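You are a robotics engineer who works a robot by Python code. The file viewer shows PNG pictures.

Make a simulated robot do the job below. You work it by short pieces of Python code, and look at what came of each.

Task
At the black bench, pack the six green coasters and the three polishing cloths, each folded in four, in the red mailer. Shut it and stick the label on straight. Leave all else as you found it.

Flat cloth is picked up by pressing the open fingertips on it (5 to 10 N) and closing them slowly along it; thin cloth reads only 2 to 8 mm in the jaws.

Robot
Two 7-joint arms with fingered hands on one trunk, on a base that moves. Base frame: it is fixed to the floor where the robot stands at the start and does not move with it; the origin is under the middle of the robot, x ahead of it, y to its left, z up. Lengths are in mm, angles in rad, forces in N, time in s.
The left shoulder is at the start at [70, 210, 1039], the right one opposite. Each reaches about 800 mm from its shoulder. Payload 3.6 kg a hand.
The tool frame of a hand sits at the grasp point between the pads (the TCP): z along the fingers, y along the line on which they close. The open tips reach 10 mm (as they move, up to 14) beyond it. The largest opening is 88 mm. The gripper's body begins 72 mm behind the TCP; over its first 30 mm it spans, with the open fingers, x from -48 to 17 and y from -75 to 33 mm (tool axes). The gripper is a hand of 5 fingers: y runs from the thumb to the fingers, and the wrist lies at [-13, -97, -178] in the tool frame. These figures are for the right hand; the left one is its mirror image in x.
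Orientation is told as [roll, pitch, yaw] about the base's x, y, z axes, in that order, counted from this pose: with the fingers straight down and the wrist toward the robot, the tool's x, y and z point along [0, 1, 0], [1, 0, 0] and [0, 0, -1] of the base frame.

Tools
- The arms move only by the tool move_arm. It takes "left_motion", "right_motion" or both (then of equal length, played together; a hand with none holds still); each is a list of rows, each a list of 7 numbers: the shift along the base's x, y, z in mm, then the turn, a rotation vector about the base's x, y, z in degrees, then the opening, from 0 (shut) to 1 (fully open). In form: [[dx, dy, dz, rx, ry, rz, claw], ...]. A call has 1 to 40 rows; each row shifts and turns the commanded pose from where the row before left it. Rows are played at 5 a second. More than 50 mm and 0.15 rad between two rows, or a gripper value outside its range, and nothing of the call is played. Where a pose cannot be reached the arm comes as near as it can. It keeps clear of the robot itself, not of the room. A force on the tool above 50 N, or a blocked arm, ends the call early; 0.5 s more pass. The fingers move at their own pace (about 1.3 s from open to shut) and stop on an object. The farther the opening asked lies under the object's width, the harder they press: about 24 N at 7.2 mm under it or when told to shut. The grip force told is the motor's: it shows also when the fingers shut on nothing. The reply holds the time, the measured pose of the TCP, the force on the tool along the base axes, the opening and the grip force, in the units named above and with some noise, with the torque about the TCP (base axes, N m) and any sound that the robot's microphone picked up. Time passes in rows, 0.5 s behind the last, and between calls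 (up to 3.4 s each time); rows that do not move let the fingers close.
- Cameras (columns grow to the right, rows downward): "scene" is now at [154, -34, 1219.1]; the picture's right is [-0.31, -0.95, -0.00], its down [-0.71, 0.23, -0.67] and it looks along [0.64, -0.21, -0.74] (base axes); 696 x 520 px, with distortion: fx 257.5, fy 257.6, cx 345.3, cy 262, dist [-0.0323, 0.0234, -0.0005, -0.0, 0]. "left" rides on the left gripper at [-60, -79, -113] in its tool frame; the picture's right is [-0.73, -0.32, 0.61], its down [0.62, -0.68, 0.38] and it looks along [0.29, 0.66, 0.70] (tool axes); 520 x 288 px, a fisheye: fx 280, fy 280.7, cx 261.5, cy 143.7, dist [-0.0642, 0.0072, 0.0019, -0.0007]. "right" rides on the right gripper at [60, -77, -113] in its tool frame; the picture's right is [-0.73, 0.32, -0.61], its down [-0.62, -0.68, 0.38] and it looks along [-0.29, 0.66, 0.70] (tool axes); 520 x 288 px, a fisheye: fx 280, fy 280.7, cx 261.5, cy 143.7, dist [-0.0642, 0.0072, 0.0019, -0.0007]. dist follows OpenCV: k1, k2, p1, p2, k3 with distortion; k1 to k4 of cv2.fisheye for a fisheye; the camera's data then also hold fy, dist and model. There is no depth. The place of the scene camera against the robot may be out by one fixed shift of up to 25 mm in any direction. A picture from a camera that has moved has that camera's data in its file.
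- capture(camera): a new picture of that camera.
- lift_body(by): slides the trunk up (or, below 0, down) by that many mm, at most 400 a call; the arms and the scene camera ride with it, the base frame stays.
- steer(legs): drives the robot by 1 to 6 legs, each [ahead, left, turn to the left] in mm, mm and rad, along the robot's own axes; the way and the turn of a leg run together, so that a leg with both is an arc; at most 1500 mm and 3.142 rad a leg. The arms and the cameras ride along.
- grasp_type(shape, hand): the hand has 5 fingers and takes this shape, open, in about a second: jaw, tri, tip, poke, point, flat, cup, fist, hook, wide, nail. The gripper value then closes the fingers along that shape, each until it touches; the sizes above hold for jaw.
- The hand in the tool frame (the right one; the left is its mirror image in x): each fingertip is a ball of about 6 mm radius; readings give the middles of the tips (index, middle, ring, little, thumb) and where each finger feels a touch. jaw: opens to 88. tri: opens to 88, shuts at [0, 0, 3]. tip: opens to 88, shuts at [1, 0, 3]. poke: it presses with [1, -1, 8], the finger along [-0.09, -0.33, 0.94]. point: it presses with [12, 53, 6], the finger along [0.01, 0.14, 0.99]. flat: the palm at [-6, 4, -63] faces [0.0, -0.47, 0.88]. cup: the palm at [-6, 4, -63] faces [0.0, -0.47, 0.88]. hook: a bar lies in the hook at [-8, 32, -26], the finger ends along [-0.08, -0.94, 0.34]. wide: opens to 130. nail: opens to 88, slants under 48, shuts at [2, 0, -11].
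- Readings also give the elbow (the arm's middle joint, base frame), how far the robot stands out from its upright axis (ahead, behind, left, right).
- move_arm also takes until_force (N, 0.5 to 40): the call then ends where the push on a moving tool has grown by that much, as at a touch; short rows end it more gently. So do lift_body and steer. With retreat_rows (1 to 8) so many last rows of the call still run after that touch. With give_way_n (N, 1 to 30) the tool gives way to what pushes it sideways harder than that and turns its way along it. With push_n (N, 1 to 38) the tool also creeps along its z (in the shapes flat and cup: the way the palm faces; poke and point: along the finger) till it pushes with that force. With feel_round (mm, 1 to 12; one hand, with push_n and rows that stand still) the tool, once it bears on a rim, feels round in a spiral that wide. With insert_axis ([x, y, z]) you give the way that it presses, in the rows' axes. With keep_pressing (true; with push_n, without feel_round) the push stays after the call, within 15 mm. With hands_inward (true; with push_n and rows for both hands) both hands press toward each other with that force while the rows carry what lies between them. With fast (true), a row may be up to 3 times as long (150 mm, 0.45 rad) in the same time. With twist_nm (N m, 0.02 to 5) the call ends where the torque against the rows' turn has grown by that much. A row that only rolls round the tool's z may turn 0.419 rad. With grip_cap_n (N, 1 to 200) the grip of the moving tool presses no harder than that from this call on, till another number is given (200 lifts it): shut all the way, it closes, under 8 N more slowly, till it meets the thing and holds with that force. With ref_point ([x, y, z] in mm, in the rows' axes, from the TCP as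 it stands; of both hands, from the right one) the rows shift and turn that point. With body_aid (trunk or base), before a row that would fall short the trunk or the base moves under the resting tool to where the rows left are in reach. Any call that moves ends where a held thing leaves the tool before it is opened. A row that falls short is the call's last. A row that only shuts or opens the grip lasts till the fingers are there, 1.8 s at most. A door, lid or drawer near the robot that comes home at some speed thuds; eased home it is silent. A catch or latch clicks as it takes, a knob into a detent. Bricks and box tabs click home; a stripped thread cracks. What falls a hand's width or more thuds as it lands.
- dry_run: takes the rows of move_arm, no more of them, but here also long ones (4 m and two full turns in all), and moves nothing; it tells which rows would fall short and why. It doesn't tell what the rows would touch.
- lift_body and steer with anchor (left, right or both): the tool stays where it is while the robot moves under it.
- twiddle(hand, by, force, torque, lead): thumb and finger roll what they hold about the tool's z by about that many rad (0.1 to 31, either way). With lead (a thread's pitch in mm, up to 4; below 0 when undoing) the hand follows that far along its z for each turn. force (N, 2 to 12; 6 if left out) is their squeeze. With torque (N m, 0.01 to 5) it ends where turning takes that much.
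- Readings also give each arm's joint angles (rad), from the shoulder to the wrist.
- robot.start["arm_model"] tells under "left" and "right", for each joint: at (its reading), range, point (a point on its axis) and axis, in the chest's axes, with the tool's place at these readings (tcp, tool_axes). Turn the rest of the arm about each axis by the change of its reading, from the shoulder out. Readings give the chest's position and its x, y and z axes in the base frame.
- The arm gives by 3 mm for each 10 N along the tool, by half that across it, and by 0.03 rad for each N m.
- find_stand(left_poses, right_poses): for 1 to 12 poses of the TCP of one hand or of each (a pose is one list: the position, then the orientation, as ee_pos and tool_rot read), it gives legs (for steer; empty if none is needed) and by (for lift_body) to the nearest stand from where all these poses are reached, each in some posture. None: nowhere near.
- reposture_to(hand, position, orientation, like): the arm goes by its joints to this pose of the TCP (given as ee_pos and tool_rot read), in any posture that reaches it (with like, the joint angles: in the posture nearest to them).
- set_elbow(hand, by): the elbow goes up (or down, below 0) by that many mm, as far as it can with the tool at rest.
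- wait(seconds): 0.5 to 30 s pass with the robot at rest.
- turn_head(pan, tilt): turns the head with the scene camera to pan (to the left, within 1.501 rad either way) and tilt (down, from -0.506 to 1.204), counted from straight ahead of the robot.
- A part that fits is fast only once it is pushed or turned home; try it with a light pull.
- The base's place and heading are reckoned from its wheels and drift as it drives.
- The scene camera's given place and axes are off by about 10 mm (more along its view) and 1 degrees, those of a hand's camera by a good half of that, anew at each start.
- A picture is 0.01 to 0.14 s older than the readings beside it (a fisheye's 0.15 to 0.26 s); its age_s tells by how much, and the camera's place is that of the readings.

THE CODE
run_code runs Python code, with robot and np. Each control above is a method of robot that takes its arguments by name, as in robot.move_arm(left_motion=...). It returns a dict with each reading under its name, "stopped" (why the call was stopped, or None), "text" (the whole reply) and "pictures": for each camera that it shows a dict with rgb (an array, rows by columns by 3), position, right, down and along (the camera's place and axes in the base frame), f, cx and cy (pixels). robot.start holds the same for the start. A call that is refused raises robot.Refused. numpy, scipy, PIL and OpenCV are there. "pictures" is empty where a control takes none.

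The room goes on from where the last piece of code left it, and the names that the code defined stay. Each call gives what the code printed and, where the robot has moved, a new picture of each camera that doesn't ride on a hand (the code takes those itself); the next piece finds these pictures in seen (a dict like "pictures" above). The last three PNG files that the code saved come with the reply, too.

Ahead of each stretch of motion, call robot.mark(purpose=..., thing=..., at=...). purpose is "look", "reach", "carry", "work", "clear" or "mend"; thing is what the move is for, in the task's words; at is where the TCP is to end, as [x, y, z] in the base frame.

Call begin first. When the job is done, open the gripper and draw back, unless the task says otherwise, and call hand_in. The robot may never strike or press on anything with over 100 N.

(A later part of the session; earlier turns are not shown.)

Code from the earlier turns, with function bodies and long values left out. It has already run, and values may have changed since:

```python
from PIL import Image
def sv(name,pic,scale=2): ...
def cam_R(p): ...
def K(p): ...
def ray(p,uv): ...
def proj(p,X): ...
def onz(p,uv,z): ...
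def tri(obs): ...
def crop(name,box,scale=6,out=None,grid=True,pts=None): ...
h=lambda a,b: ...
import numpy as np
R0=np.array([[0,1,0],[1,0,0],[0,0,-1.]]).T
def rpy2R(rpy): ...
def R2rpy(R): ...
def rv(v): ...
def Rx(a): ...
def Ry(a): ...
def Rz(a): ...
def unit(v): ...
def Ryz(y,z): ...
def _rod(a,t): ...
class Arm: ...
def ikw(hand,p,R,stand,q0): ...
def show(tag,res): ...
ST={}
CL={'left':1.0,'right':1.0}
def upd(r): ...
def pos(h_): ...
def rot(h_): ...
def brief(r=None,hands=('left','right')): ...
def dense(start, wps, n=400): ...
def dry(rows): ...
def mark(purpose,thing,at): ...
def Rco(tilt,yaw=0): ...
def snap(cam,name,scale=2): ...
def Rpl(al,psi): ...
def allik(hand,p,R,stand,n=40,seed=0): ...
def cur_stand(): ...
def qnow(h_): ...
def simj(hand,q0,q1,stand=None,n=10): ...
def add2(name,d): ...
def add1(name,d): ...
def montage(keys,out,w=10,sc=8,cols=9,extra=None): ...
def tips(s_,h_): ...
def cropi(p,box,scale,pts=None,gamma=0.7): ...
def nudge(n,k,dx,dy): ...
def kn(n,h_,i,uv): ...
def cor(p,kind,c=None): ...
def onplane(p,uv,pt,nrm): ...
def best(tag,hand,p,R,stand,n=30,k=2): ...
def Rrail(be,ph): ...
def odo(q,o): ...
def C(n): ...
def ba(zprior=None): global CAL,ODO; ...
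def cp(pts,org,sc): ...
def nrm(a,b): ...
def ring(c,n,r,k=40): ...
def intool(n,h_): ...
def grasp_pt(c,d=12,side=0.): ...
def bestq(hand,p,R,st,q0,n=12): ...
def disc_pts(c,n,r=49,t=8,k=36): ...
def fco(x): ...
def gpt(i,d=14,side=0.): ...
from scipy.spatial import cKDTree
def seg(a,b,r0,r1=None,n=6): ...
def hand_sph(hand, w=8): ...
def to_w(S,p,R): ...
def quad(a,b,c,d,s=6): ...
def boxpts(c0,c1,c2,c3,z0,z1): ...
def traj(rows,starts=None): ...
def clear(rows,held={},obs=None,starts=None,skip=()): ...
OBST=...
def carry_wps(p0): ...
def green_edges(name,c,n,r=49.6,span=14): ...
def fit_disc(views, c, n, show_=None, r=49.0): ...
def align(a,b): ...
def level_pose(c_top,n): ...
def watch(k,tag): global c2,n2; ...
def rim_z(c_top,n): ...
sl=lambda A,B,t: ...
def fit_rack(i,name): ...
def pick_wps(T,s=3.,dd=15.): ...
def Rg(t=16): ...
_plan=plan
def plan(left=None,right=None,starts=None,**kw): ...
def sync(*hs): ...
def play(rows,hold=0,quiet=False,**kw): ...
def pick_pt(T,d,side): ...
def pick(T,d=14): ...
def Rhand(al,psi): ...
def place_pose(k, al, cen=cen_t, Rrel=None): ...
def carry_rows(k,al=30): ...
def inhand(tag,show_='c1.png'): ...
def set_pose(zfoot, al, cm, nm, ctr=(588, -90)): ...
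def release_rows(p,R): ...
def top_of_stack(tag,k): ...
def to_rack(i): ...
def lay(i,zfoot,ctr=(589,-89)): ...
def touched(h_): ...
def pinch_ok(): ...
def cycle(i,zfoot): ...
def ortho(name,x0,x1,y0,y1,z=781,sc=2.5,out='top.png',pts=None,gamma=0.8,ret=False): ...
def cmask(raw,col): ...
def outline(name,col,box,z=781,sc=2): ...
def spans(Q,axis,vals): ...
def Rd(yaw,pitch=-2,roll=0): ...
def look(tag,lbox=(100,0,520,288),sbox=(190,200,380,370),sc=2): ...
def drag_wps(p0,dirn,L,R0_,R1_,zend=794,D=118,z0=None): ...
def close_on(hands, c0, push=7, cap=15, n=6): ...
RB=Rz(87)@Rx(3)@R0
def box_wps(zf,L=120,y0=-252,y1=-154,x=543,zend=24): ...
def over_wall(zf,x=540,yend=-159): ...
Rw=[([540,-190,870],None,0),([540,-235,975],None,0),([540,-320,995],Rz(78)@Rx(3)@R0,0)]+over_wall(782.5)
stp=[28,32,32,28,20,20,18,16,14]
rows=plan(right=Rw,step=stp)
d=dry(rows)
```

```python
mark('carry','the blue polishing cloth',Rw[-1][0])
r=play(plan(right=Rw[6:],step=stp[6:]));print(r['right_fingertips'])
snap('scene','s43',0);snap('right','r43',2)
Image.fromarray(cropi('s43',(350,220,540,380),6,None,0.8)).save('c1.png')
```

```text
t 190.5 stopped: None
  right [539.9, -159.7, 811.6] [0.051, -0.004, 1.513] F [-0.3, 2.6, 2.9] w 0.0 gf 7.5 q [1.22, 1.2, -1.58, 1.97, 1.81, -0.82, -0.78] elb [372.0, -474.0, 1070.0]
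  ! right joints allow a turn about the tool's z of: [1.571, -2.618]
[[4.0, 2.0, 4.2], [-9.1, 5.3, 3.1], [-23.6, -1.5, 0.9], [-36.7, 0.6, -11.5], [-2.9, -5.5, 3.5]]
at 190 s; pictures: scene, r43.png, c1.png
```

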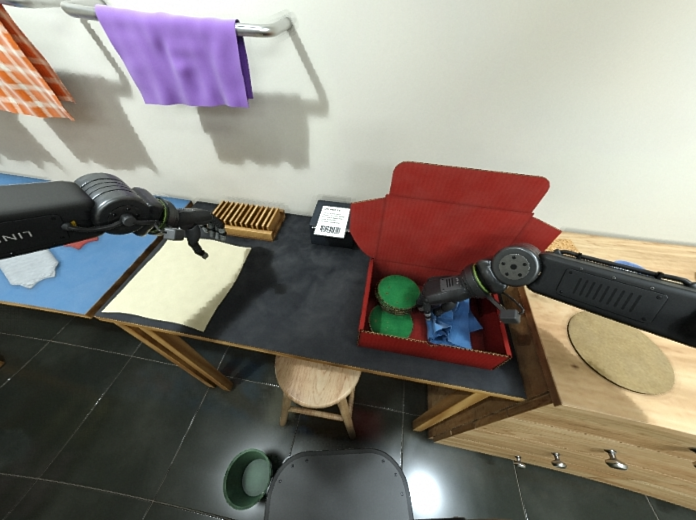

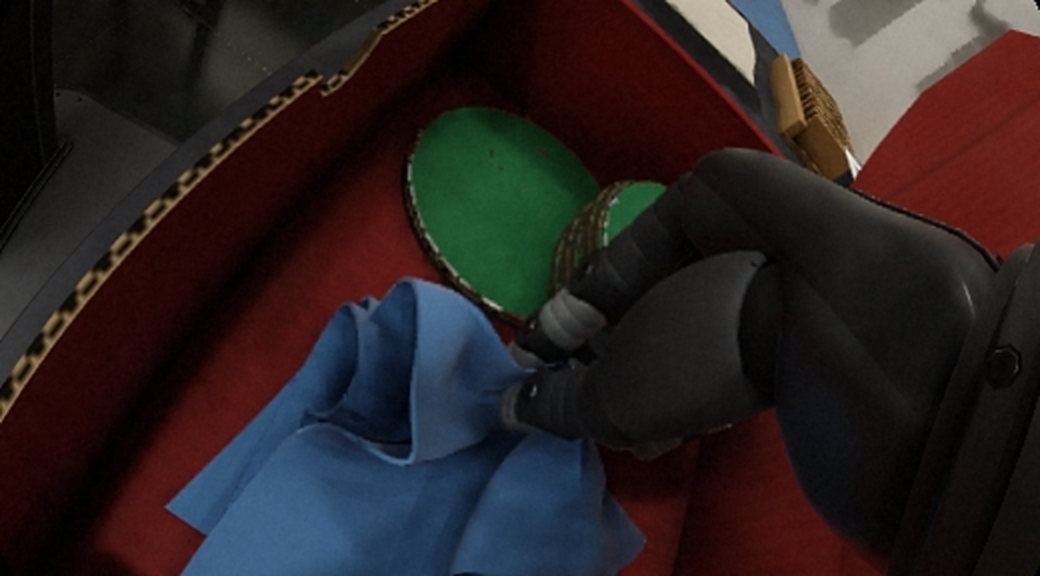

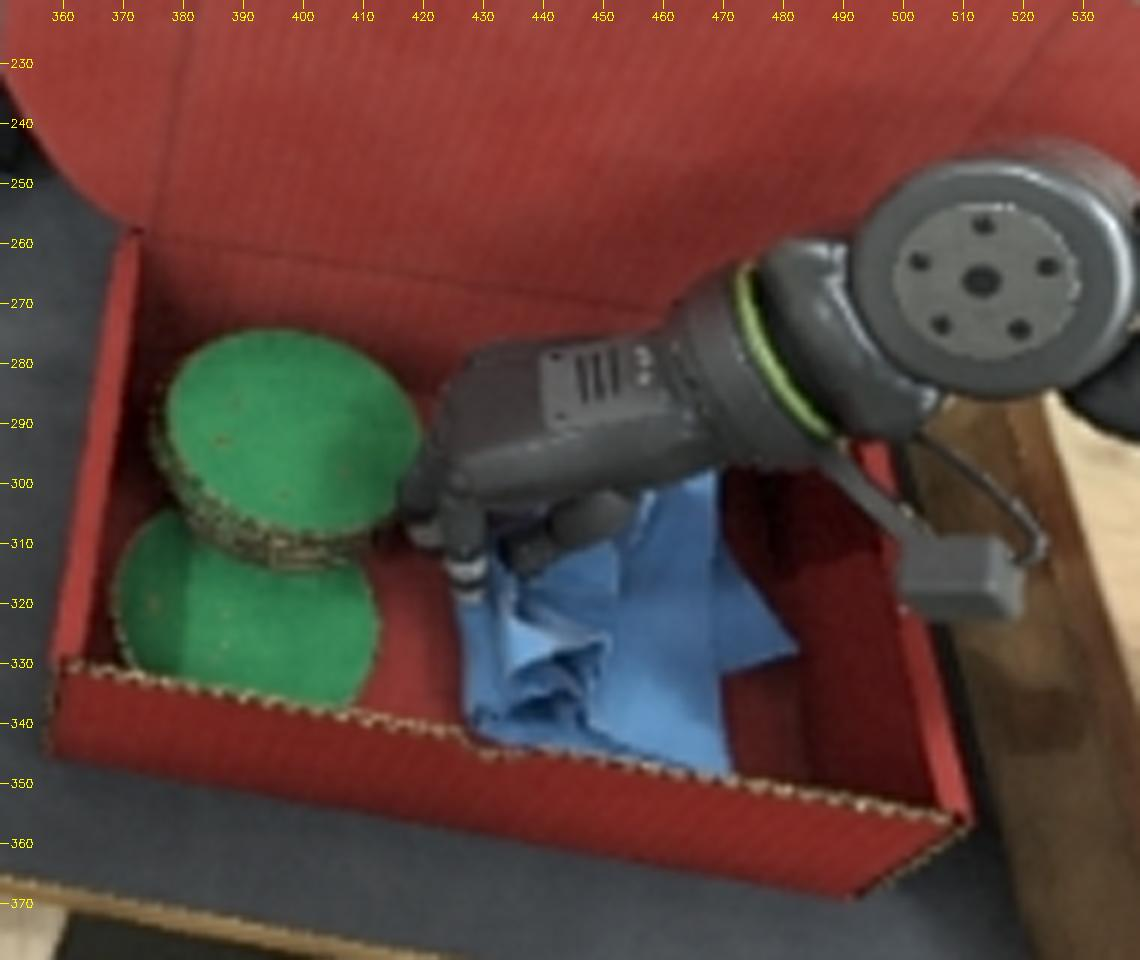

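```python
Rw=[([540,-200,880],None,0),([540,-195,985],None,0),([540,-40,1000],Rz(82)@Rx(3)@R0,0),([555,130,975],None,0),([565,190,945],None,0)]
rows=plan(right=Rw,step=[28,32,40,40,28]);d=dry(rows);rep=clear(rows)
if 'fall short' not in d['text']:
    mark('mend','the blue polishing cloth',Rw[-1][0])
    r=play(rows,hold=2)
    look('44',sbox=(210,190,360,330))
    Image.fromarray(cropi('s44',(225,215,335,320),9,None,0.8)).save('c1.png')
```

```text
19 rows; every row is in reach
right fingertips at the last pose, as now bent (base frame): [[561.0, 193.0, 942.0], [574.0, 194.0, 941.0], [587.0, 186.0, 944.0], [601.0, 185.0, 954.0], [567.0, 184.0, 942.0]]
   near ('right', 'stack') 13 mm at row 1 [564.0, -148.0, 828.0]
   near ('right', 'bench') 28 mm at row 1 [549.0, -160.0, 814.0]
t 194.9 stopped: None
  right [565.2, 190.3, 945.3] [0.047, -0.004, 1.429] F [-0.7, 2.1, 2.0] w 0.0 gf 7.0 q [1.57, 0.18, -1.54, 1.45, 1.6, -0.95, 0.02] elb [505.0, -197.0, 1116.0]
  ! left_mean force: [0.06, -1.48, -3.09]
  ! right_mean force: [0.04, 2.63, 2.05]
  ! right joints allow a turn about the tool's z of: [1.745, -0.873]
at 196 s; pictures: scene, c2.png, c1.png
```

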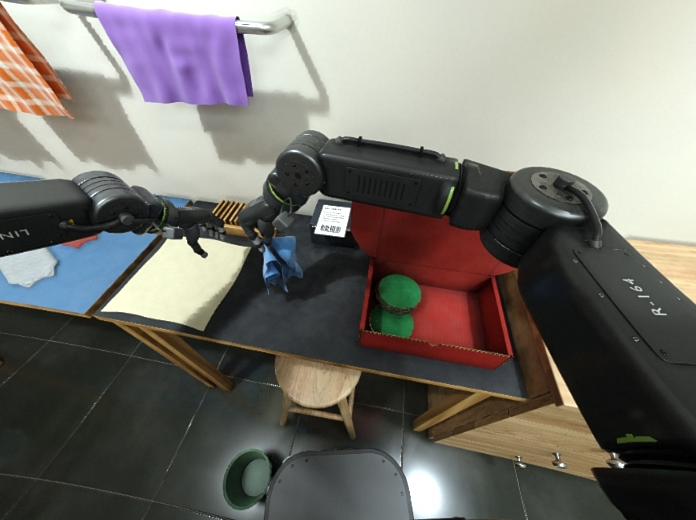

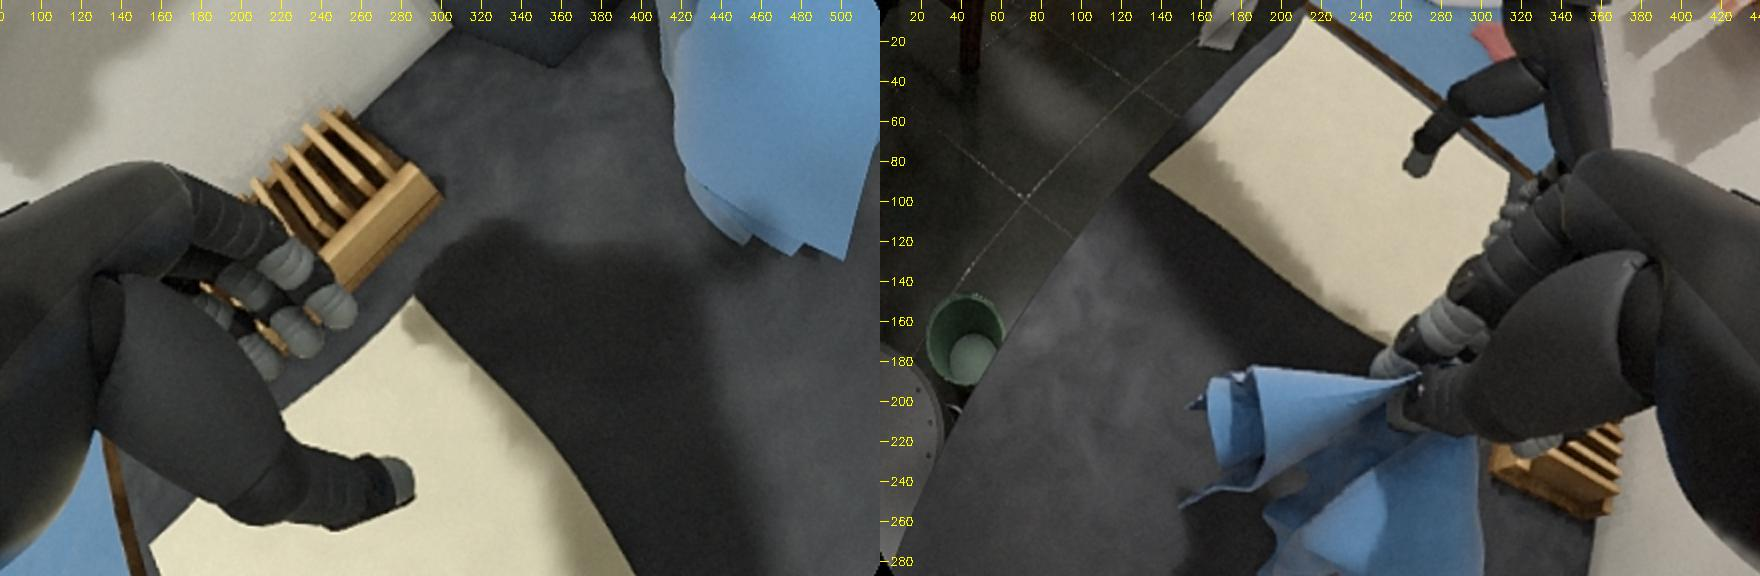

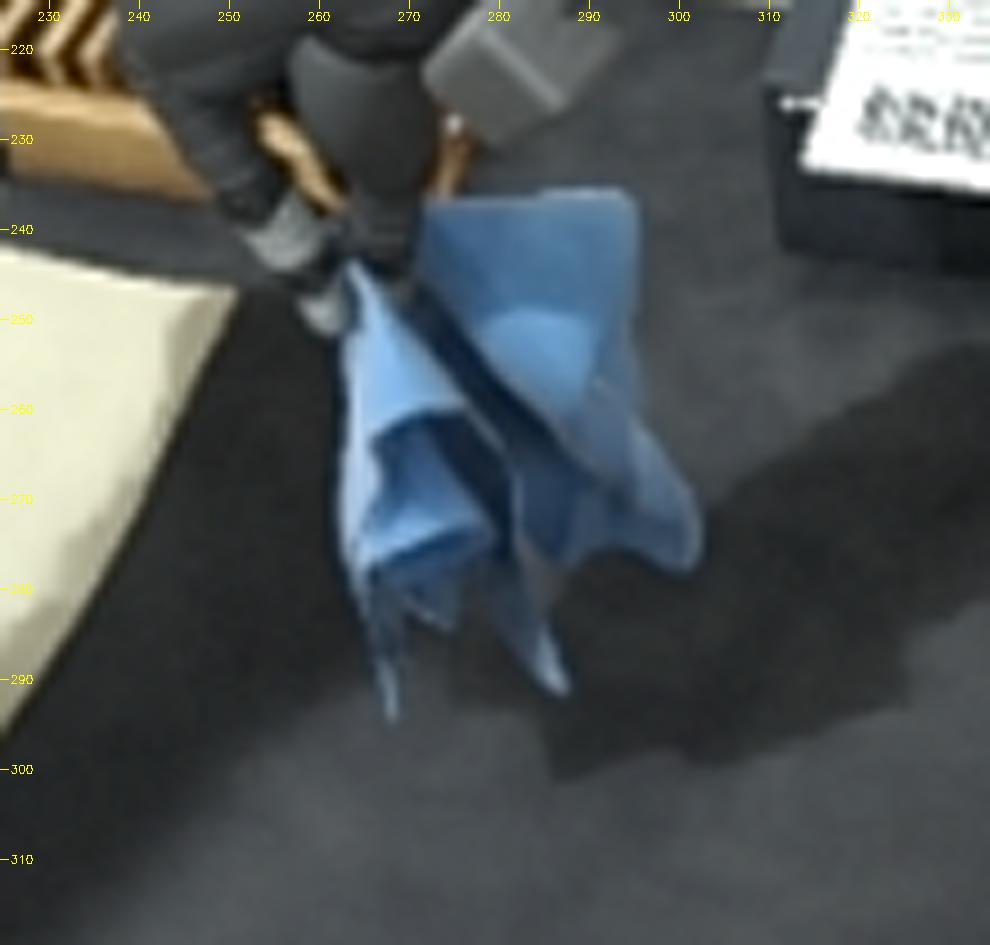

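```python
print('A',tri([(C('s44'),(268.2,294.5)),(C('l44'),(501.5,129.5))]),tri([(C('s44'),(268.2,294.5)),(C('l44'),(501.5,129.5)),(C('r44'),(152,204))]))
print('B',tri([(C('s44'),(287.5,291.5)),(C('r44'),(150,253.5))]))
for u in[(475,127.5),(452,122)]:
    for v in [(274.5,284.5),(269.5,280),(287,277),(301,277)]:print(u,v,tri([(C('s44'),v),(C('l44'),u)]))
Image.fromarray(np.hstack([cropi('l44',(390,0,520,150),5),cropi('r44',(130,138,300,288),5)])).save('c1.png')
```

```text
A (array([526.4, 193. , 832.7]), array([1.3, 1.3])) (array([527. , 193.1, 832.5]), array([1.7, 1. , 1.1]))
B (array([542.6, 155.2, 826.9]), array([1., 1.]))
(475, 127.5) (274.5, 284.5) (array([553.7, 194.3, 820.3]), array([6.1, 6.1]))
(475, 127.5) (269.5, 280) (array([551.2, 202.3, 837.9]), array([7.4, 7.4]))
(475, 127.5) (287, 277) (array([568.5, 179.9, 811.8]), array([21., 21.]))
(475, 127.5) (301, 277) (array([581.9, 159.3, 785.4]), array([30.7, 30.7]))
(452, 122) (274.5, 284.5) (array([570.5, 198.8, 805. ]), array([0.3, 0.3]))
(452, 122) (269.5, 280) (array([566.4, 206.6, 824.2]), array([1.6, 1.6]))
(452, 122) (287, 277) (array([588.7, 184. , 791.5]), array([14.6, 14.6]))
(452, 122) (301, 277) (array([606.9, 162.7, 758.7]), array([23.7, 23.7]))
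at 196 s; pictures: c1.png
```

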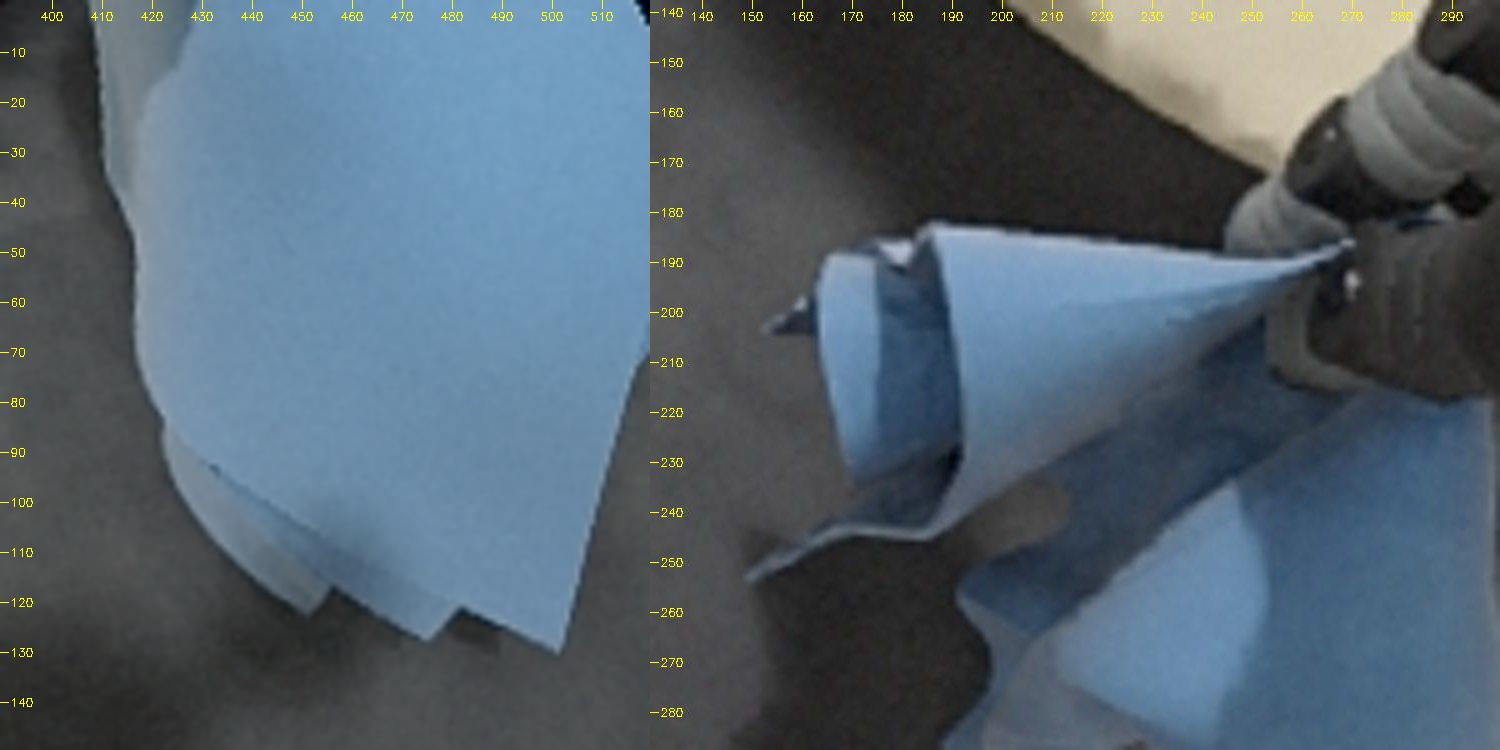

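```python
import inspect
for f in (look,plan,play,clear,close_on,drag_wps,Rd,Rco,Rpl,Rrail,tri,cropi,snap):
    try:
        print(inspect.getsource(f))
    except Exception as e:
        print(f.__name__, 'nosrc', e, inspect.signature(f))
print(pos('left'),pos('right'),CL)
snap('scene','s200',2); snap('left','l200',2); snap('right','r200',2)
```

```text
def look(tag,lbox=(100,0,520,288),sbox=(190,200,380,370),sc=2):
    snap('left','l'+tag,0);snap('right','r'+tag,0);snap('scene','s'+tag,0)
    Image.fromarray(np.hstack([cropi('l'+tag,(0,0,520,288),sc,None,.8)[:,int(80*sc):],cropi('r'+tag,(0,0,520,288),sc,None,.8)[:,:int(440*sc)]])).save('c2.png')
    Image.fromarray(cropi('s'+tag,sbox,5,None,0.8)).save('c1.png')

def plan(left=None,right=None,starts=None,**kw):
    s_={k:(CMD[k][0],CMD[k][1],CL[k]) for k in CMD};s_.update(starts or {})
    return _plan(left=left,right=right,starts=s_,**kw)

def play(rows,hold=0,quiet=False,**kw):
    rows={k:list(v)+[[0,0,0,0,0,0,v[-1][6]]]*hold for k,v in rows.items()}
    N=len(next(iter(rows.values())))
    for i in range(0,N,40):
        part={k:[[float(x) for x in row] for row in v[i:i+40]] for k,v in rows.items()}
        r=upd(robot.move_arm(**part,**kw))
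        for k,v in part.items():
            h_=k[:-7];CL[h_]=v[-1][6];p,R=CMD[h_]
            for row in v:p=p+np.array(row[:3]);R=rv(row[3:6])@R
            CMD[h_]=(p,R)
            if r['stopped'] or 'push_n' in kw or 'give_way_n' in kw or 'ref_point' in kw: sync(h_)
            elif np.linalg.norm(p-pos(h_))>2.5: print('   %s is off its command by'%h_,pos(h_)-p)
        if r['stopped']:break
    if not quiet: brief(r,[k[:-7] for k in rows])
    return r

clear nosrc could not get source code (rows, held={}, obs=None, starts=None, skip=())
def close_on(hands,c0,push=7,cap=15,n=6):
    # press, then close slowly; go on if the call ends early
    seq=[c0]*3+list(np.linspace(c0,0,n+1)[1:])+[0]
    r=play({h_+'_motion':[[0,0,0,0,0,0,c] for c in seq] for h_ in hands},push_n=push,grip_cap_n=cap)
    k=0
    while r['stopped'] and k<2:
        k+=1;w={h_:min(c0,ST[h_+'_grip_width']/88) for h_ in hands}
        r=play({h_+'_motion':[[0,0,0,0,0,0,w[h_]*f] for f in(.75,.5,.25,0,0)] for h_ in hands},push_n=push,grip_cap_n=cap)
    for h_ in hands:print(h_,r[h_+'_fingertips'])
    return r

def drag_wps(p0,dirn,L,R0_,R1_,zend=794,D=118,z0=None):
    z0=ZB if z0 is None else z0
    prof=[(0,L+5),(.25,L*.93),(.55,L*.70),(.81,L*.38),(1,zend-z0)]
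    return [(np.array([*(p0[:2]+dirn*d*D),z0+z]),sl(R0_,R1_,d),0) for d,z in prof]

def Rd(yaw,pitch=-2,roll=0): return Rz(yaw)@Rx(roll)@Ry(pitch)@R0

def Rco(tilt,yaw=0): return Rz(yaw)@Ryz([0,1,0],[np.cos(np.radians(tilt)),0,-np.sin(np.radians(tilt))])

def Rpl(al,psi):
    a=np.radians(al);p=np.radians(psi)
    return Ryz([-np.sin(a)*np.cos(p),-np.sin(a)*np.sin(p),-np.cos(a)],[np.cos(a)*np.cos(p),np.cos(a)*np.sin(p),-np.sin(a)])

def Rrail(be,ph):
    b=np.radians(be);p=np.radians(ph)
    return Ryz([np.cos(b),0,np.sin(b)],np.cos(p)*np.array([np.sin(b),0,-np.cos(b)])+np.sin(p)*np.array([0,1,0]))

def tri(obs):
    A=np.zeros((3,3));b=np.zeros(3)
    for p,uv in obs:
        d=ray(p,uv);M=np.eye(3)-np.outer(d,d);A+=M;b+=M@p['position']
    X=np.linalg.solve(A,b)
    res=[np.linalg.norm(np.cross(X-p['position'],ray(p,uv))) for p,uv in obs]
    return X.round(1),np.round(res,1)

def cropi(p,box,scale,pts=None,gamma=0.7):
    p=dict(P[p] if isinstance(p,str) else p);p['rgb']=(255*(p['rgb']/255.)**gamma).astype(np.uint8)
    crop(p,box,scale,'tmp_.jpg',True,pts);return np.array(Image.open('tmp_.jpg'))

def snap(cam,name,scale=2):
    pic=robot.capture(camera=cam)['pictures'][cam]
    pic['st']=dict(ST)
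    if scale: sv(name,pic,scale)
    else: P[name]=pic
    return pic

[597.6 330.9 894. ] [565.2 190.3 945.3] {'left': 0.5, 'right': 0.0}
at 196 s; pictures: s200.png, l200.png, r200.png
```

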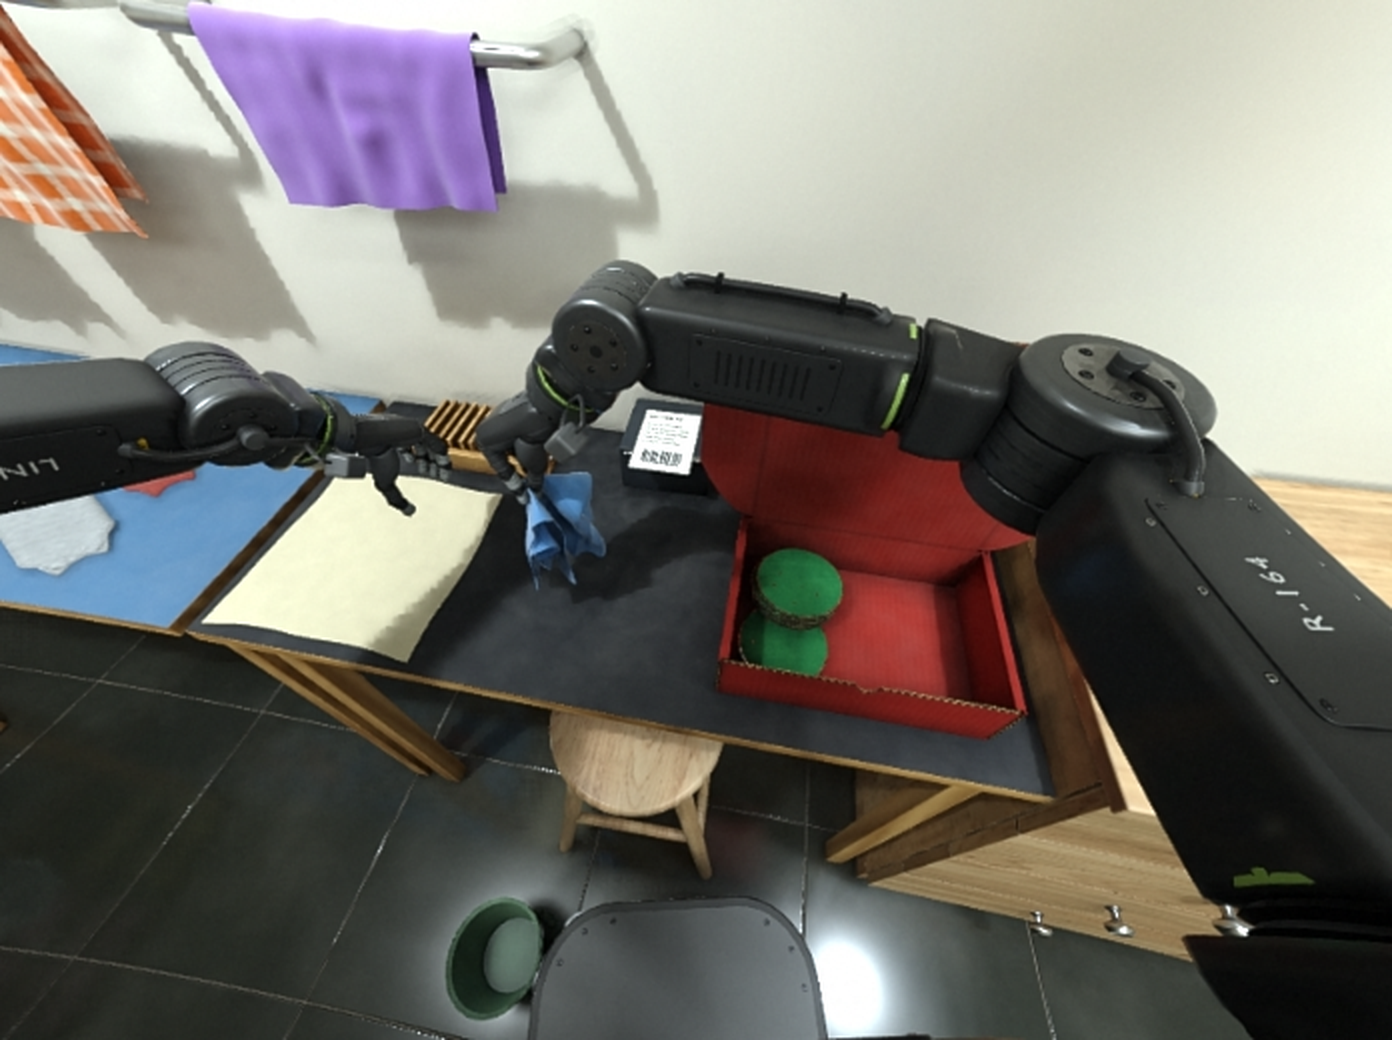

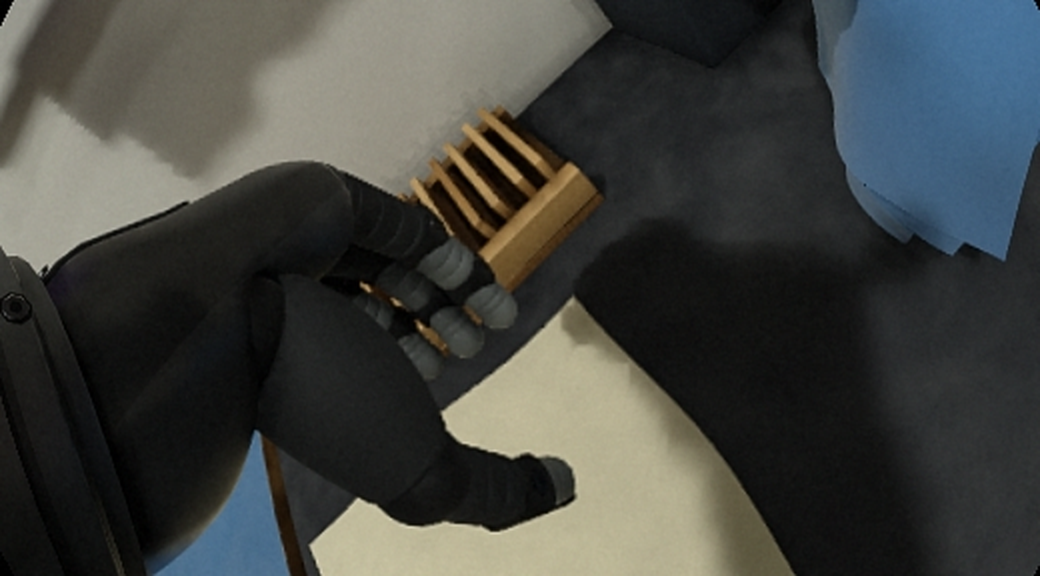

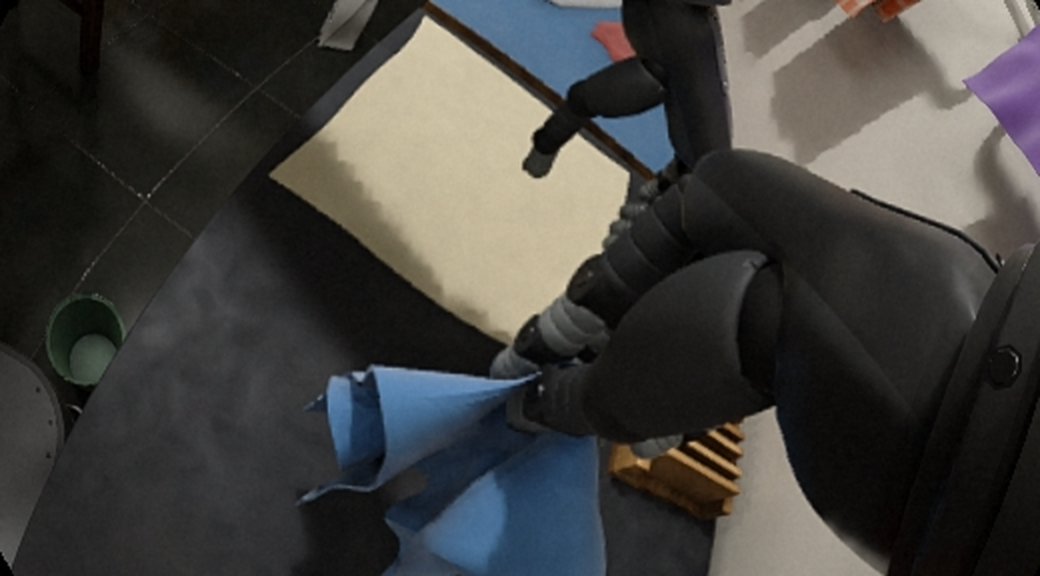

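```python
A=np.array([527,193,832.5]);B=np.array([542.6,155,827]);A2=np.array([551,199,825]);A3=np.array([570,199,805])
Image.fromarray(cropi('s200',(240,215,320,305),11,[A,B,A2,A3],.7)).save('c1.png')
Image.fromarray(cropi('r200',(130,160,330,288),6,[A,B,A2,A3],.7)).save('c2.png')
Image.fromarray(cropi('l200',(380,0,520,150),6,[A,B,A2,A3],.7)).save('c3.png')
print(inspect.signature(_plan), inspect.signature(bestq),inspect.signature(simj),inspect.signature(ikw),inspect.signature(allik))
print(OBST)
print(robot.start.keys())
```

```text
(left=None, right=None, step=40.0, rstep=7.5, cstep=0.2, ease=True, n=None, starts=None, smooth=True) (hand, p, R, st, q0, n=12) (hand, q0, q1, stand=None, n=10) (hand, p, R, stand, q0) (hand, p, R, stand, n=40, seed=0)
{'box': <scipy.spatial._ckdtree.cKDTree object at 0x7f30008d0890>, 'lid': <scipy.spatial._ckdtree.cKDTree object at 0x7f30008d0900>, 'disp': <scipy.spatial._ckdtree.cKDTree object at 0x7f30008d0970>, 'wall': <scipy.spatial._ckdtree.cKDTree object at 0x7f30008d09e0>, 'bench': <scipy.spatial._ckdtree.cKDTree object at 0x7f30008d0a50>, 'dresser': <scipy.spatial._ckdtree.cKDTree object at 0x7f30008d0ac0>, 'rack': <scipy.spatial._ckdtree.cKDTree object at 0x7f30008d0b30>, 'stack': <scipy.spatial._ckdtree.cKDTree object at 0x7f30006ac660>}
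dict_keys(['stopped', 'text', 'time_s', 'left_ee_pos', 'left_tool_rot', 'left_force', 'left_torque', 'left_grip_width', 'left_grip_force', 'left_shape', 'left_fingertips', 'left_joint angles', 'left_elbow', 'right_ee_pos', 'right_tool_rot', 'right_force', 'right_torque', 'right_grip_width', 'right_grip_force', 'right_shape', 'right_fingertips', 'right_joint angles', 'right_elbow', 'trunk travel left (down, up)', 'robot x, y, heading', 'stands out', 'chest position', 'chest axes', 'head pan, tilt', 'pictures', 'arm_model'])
at 196 s; pictures: c1.png, c2.png, c3.png
```

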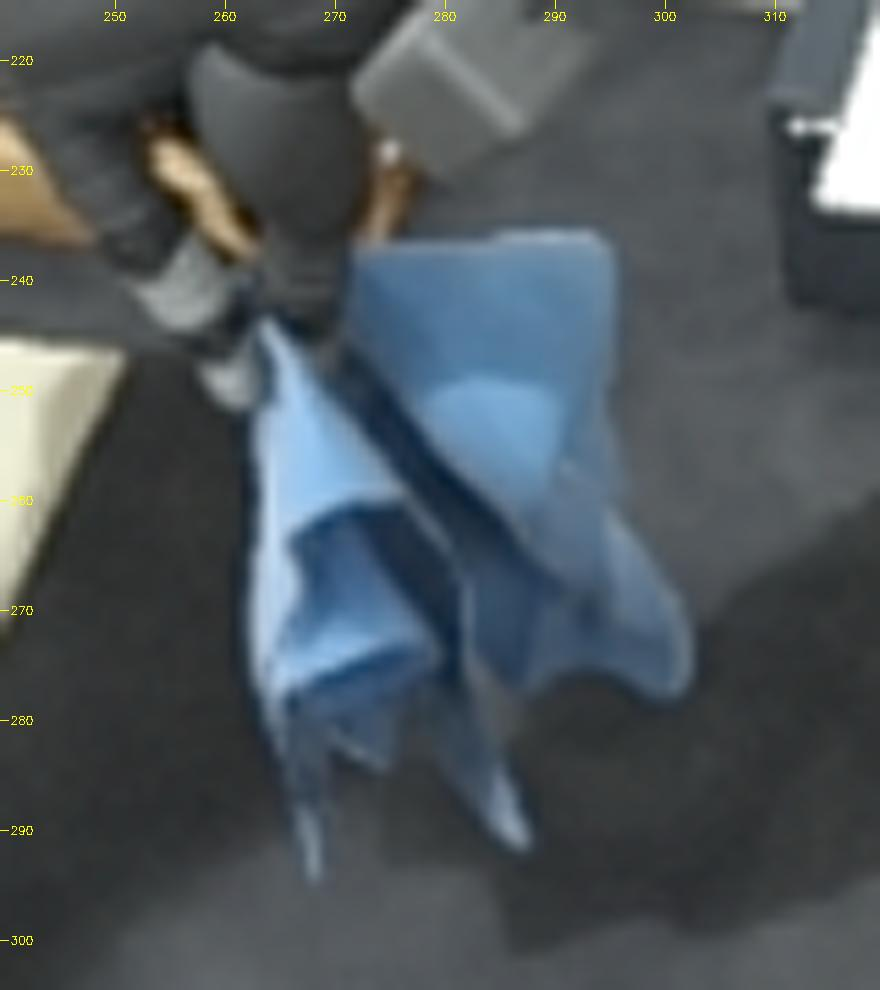

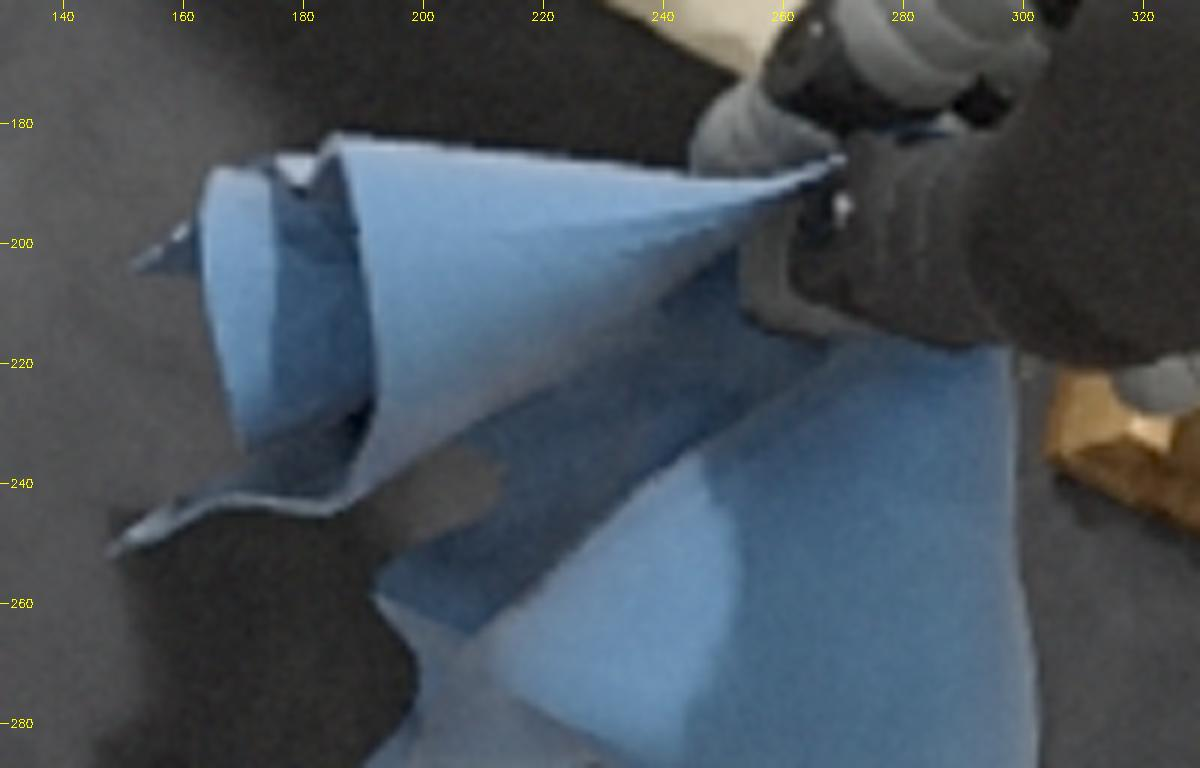

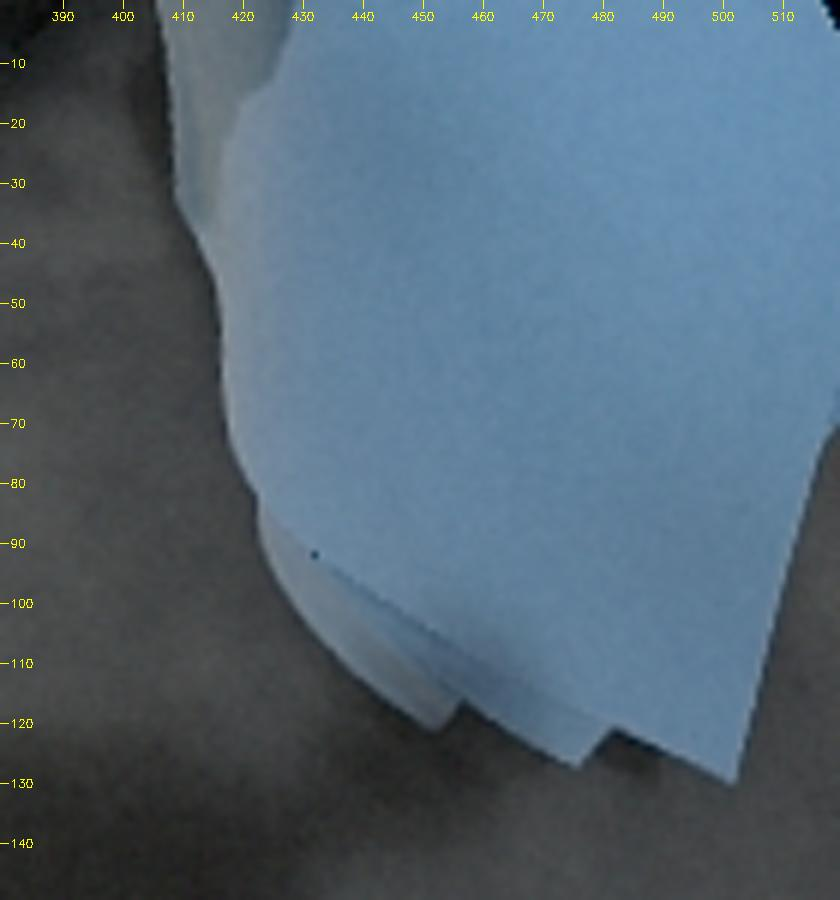

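```python
S,L,Rr=C('s200'),C('l200'),C('r200')
print('A',tri([(S,(268,294.5)),(L,(502,130.5)),(Rr,(152,204))]))
print('B',tri([(S,(287.5,291.5)),(Rr,(147.5,252))]))
print('inner arc L',tri([(S,(264.5,277)),(Rr,(164,190))]))
print('inner arc R',tri([(S,(278,272.5)),(Rr,(171,233))]))
print('outer arc L',tri([(S,(266,264)),(Rr,(186,184))]))
print('outer arc R',tri([(S,(277.5,262)),(Rr,(192,228))]))
print('B edge',tri([(S,(281.5,270)),(Rr,(187,244))]))
for uv in [(502,130.5),(520,68),(481,120.5),(425,86),(476,127),(452,121.5)]:
    print(uv,onplane(L,uv,np.array([0,195,0.]),np.array([0,1.,0])) if 1 else '')
print(qnow('left').round(2), ST['left_elbow'])
for tilt,yaw in [(15,0),(15,-10),(25,-10),(5,-10)]:
    print(tilt,yaw,bestq('left',np.array([538,196,848.]),Rco(tilt,yaw),cur_stand(),qnow('left')))
```

```text
A (array([526.7, 193.3, 832.6]), array([1.6, 0.8, 1.3]))
B (array([539.6, 154.2, 831.4]), array([0.5, 0.5]))
inner arc L (array([523.3, 184.4, 900.3]), array([1.1, 1.1]))
inner arc R (array([536.3, 160.8, 902.9]), array([0.9, 0.9]))
outer arc L (array([526.5, 175.4, 939. ]), array([0.5, 0.5]))
outer arc R (array([538.7, 158.6, 933. ]), array([0.6, 0.6]))
B edge (array([551. , 160.7, 892.2]), array([0.2, 0.2]))
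(502, 130.5) [526.4 195.  837.1]
(520, 68) [525.4 195.  900.9]
(481, 120.5) [545.1 195.  829.9]
(425, 86) [600.3 195.  825.4]
(476, 127) [548.5 195.  816.6]
(452, 121.5) [573.1 195.  798. ]
[ 1.9  1.1 -2.2  1.8 -1.7  0.6 -2.7] [243.0, 471.0, 1159.0]
15 0 None
15 -10 None
25 -10 None
5 -10 None
at 196 s; pictures: none, as the robot has not moved
```

```python
st=cur_stand();print(st)
np.set_printoptions(precision=2,suppress=True,linewidth=160)
for p in [(538,196,848),(490,196,860),(560,260,950),(560,300,1000),(580,280,950)]:
  for tilt,yaw in [(15,0),(15,-20),(15,-40),(30,-20),(45,0),(45,-20)]:
    r=bestq('left',np.array(p,float),Rco(tilt,yaw),st,qnow('left'))
    print(p,tilt,yaw,r)
```

```text
(95.9, -27.4, np.float64(9.91216985576324), 1115.1)
(538, 196, 848) 15 0 None
(538, 196, 848) 15 -20 None
(538, 196, 848) 15 -40 (np.float64(0.13741695916396246), (array([ 1.18,  1.02, -2.07,  2.21, -0.7 , -1.17, -2.86]), np.float64(0.004109636349542024), np.float64(0.00029374230918261624), array([[ 137.57,  125.66, 1115.2 ],
       [ 125.94,  192.66, 1115.16],
       [ 156.45,  277.54, 1096.96],
       [ 244.78,  465.04, 1033.56],
       [ 287.94,  401.52,  973.37],
       [ 341.61,  234.25,  881.91],
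       [ 395.41,  232.34,  870.53]])))
(538, 196, 848) 30 -20 None
(538, 196, 848) 45 0 None
(538, 196, 848) 45 -20 None
(490, 196, 860) 15 0 None
(490, 196, 860) 15 -20 None
(490, 196, 860) 15 -40 (np.float64(0.11607342837643131), (array([ 1.2 ,  1.1 , -2.17,  2.37, -0.78, -1.26, -2.89]), np.float64(0.07209090002090932), np.float64(0.007839788760150741), array([[ 137.57,  125.66, 1115.2 ],
       [ 125.94,  192.66, 1115.16],
       [ 149.87,  280.21, 1100.01],
       [ 221.44,  476.31, 1041.7 ],
       [ 255.71,  408.06,  980.97],
       [ 293.59,  234.22,  893.97],
       [ 347.38,  232.3 ,  882.58]])))
(490, 196, 860) 30 -20 None
(490, 196, 860) 45 0 None
(490, 196, 860) 45 -20 None
(560, 260, 950) 15 0 None
(560, 260, 950) 15 -20 None
(560, 260, 950) 15 -40 (np.float64(0.1031932664440931), (array([ 1.89,  1.21, -2.46,  2.32, -0.47, -0.92, -2.83]), np.float64(0.0004814128127652126), np.float64(0.0004259258396873206), array([[ 137.57,  125.66, 1115.2 ],
       [ 125.89,  192.65, 1115.2 ],
       [ 141.16,  282.86, 1125.05],
       [ 200.82,  491.11, 1132.03],
       [ 266.48,  442.5 , 1078.7 ],
       [ 363.61,  298.25,  983.91],
       [ 417.41,  296.34,  972.52]])))
(560, 260, 950) 30 -20 None
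(560, 260, 950) 45 0 None
(560, 260, 950) 45 -20 (np.float64(0.042731615727757966), (array([ 2.1 ,  0.86, -2.37,  2.37, -2.58,  1.37, -0.07]), np.float64(0.00018154917656021258), np.float64(7.365839560135398e-05), array([[ 137.57,  125.66, 1115.2 ],
       [ 125.88,  192.64, 1115.2 ],
       [ 164.71,  270.33, 1145.61],
       [ 281.07,  442.7 , 1206.66],
       [ 337.59,  377.16, 1161.62],
       [ 400.32,  214.95, 1066.86],
       [ 440.85,  235.45, 1035.8 ]])))
(560, 300, 1000) 15 0 None
(560, 300, 1000) 15 -20 (np.float64(0.07599792410809414), (array([ 2.03,  1.17, -2.44,  2.44, -0.1 , -1.31, -2.92]), np.float64(0.00029055485679510947), np.float64(4.68307071791622e-05), array([[ 137.57,  125.66, 1115.2 ],
       [ 125.88,  192.65, 1115.2 ],
       [ 143.19,  281.6 , 1131.21],
       [ 209.83,  486.27, 1156.65],
       [ 274.65,  427.57, 1113.39],
       [ 362.37,  268.78, 1033.91],
       [ 413.58,  285.38, 1022.52]])))
(560, 300, 1000) 15 -40 (np.float64(0.030136489802474298), (array([-0.01,  1.07, -0.08,  2.33, -2.83,  0.7 , -0.92]), np.float64(0.0008153511304757823), np.float64(2.9475154144913723e-05), array([[ 137.57,  125.66, 1115.2 ],
       [ 125.93,  192.65, 1115.07],
       [ 111.61,  272.21, 1071.09],
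       [ 107.13,  461.85,  966.24],
       [ 200.36,  436.57,  979.97],
       [ 363.61,  338.24, 1033.89],
       [ 417.41,  336.34, 1022.52]])))
(560, 300, 1000) 30 -20 (np.float64(0.029999999999999805), (array([ 2.25,  1.1 , -2.49,  2.43, -2.83,  1.26, -0.02]), np.float64(0.5173700034944725), np.float64(0.3418525838545951), array([[ 137.57,  125.66, 1115.2 ],
       [ 125.86,  192.64, 1115.2 ],
       [ 143.88,  278.97, 1141.5 ],
       [ 213.62,  477.07, 1195.06],
       [ 282.66,  419.1 , 1157.74],
       [ 376.85,  263.39, 1079.59],
       [ 423.78,  281.55, 1057.35]])))
(560, 300, 1000) 45 0 (np.float64(0.03386383192504283), (array([-0.71,  2.53,  0.58,  2.29, -2.17,  1.38,  0.18]), np.float64(0.040745889574958116), np.float64(0.009433941280270041), array([[ 137.57,  125.66, 1115.2 ],
       [ 125.89,  192.65, 1115.04],
       [ 165.23,  253.11, 1172.18],
       [ 283.54,  385.58, 1296.41],
       [ 347.05,  333.09, 1244.14],
       [ 425.31,  203.08, 1116.87],
       [ 456.39,  236.19, 1085.81]])))
(560, 300, 1000) 45 -20 (np.float64(0.0908305310898112), (array([ 2.19,  1.08, -2.26,  2.36, -2.47,  1.32, -0.36]), np.float64(0.0010797456410759733), np.float64(0.0007348941073170557), array([[ 137.57,  125.66, 1115.2 ],
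       [ 125.87,  192.64, 1115.2 ],
       [ 146.49,  278.75, 1140.29],
       [ 222.84,  473.96, 1195.41],
       [ 296.4 ,  414.15, 1172.37],
       [ 400.32,  254.95, 1116.86],
       [ 440.85,  275.45, 1085.8 ]])))
(580, 280, 950) 15 0 None
(580, 280, 950) 15 -20 (np.float64(0.030000000000000027), (array([ 1.67,  1.06, -2.21,  2.32, -0.21, -1.38, -2.89]), np.float64(0.038269686663641486), np.float64(0.019725228673317094), array([[ 137.57,  125.66, 1115.2 ],
       [ 125.91,  192.65, 1115.19],
       [ 156.11,  279.46, 1119.68],
       [ 250.22,  474.65, 1115.08],
       [ 308.16,  412.73, 1066.83],
       [ 382.38,  248.88,  983.94],
       [ 433.59,  265.46,  972.54]])))
(580, 280, 950) 15 -40 (np.float64(0.0970022914014379), (array([ 1.91,  1.21, -2.47,  2.23, -0.48, -0.83, -2.78]), np.float64(0.05118946989145622), np.float64(0.0070891258191762545), array([[ 137.57,  125.66, 1115.2 ],
       [ 125.89,  192.65, 1115.2 ],
       [ 141.53,  282.68, 1126.1 ],
       [ 202.38,  490.47, 1135.99],
       [ 273.17,  449.68, 1082.66],
       [ 383.6 ,  318.22,  983.91],
       [ 437.39,  316.3 ,  972.53]])))
(580, 280, 950) 30 -20 (np.float64(0.032277968914804944), (array([ 2.05,  0.92, -2.48,  2.34,  0.18, -1.32, -2.97]), np.float64(0.008989828223838198), np.float64(0.0005034674289625429), array([[ 137.57,  125.66, 1115.2 ],
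       [ 125.88,  192.65, 1115.2 ],
       [ 161.84,  273.46, 1140.6 ],
       [ 270.48,  455.34, 1186.33],
       [ 327.93,  397.04, 1133.22],
       [ 396.22,  243.74, 1028.06],
       [ 443.3 ,  261.84, 1006.08]])))
(580, 280, 950) 45 0 None
(580, 280, 950) 45 -20 (np.float64(0.06074156819220189), (array([ 1.95,  0.97, -2.19,  2.29, -2.61,  1.35, -0.25]), np.float64(0.022131007191620065), np.float64(0.007762545765040723), array([[ 137.57,  125.66, 1115.2 ],
       [ 125.89,  192.65, 1115.2 ],
       [ 160.13,  275.93, 1134.16],
       [ 266.39,  461.36, 1170.22],
       [ 332.94,  398.47, 1136.53],
       [ 420.3 ,  234.95, 1066.86],
       [ 460.83,  255.44, 1035.8 ]])))
at 196 s; pictures: none, as the robot has not moved
```

```python
sync('left','right')
Rr0=rot('right');pr0=pos('right')
ang=-55
pr1=np.array([565,170,1005.]);Rr1=Rz(ang)@Rr0
A=np.array([526.7,194.5,834.]);A1=pr1+Rz(ang)@(A-pr0)
dirA=Rz(ang)@np.array([1,0,0.])
RlA=Rco(10,ang)
pl1=A1-dirA*38+[0,0,18]
print(A1,pl1)
rows=plan(left=[(np.array([535,300,915.]),sl(rot('left'),RlA,.6),.4),(pl1,RlA,.36)],
          right=[((pr0+pr1)/2+[0,-4,5],sl(Rr0,Rr1,.6),0),(pr1,Rr1,0)],step=30,rstep=7)
print(len(rows['left_motion']));dry(rows);print(clear(rows))
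```

```text
[546.36 203.95 893.7 ] [524.56 235.07 911.7 ]
15
15 rows; every row is in reach
left fingertips at the last pose, as now bent (base frame): [[550.0, 248.0, 916.0], [548.0, 250.0, 902.0], [545.0, 255.0, 889.0], [540.0, 266.0, 878.0], [504.0, 217.0, 911.0]]
right fingertips at the last pose, as now bent (base frame): [[563.0, 175.0, 1002.0], [574.0, 165.0, 999.0], [574.0, 149.0, 1004.0], [581.0, 137.0, 1014.0], [563.0, 163.0, 1002.0]]
{('left', 'box'): (np.float64(236.5306052334997), 15, [508.0, 222.0, 912.0]), ('left', 'lid'): (np.float64(227.483889401643), 15, [508.0, 222.0, 912.0]), ('left', 'disp'): (np.float64(188.80169456824754), 1, [627.0, 320.0, 903.0]), ('left', 'wall'): (np.float64(236.91341469520341), 1, [639.0, 361.0, 925.0]), ('left', 'bench'): (np.float64(91.71218082845913), 15, [532.0, 261.0, 878.0]), ('left', 'dresser'): (np.float64(575.4417298241146), 15, [508.0, 222.0, 912.0]), ('left', 'rack'): (np.float64(127.36057587615787), 1, [626.0, 348.0, 893.0]), ('left', 'stack'): (np.float64(283.7719869835602), 15, [508.0, 222.0, 912.0]), ('right', 'box'): (np.float64(201.5170650329276), 1, [559.0, 148.0, 994.0]), ('right', 'lid'): (np.float64(94.09203270014592), 1, [571.0, 90.0, 1123.0]), ('right', 'disp'): (np.float64(140.8389002452696), 1, [602.0, 189.0, 956.0]), ('right', 'wall'): (np.float64(253.92692723962608), 10, [614.0, 171.0, 1014.0]), ('right', 'bench'): (np.float64(156.57779227926528), 1, [575.0, 193.0, 943.0]), ('right', 'dresser'): (np.float64(480.18300676383376), 1, [571.0, 90.0, 1123.0]), ('right', 'rack'): (np.float64(194.94606169952186), 1, [602.0, 189.0, 956.0]), ('right', 'stack'): (np.float64(248.50730835202012), 1, [559.0, 148.0, 994.0]), ('left', 'right'): (np.float64(75.3662421894144), 1, [502.0, 292.0, 1020.0])}
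at 196 s; pictures: scene
```

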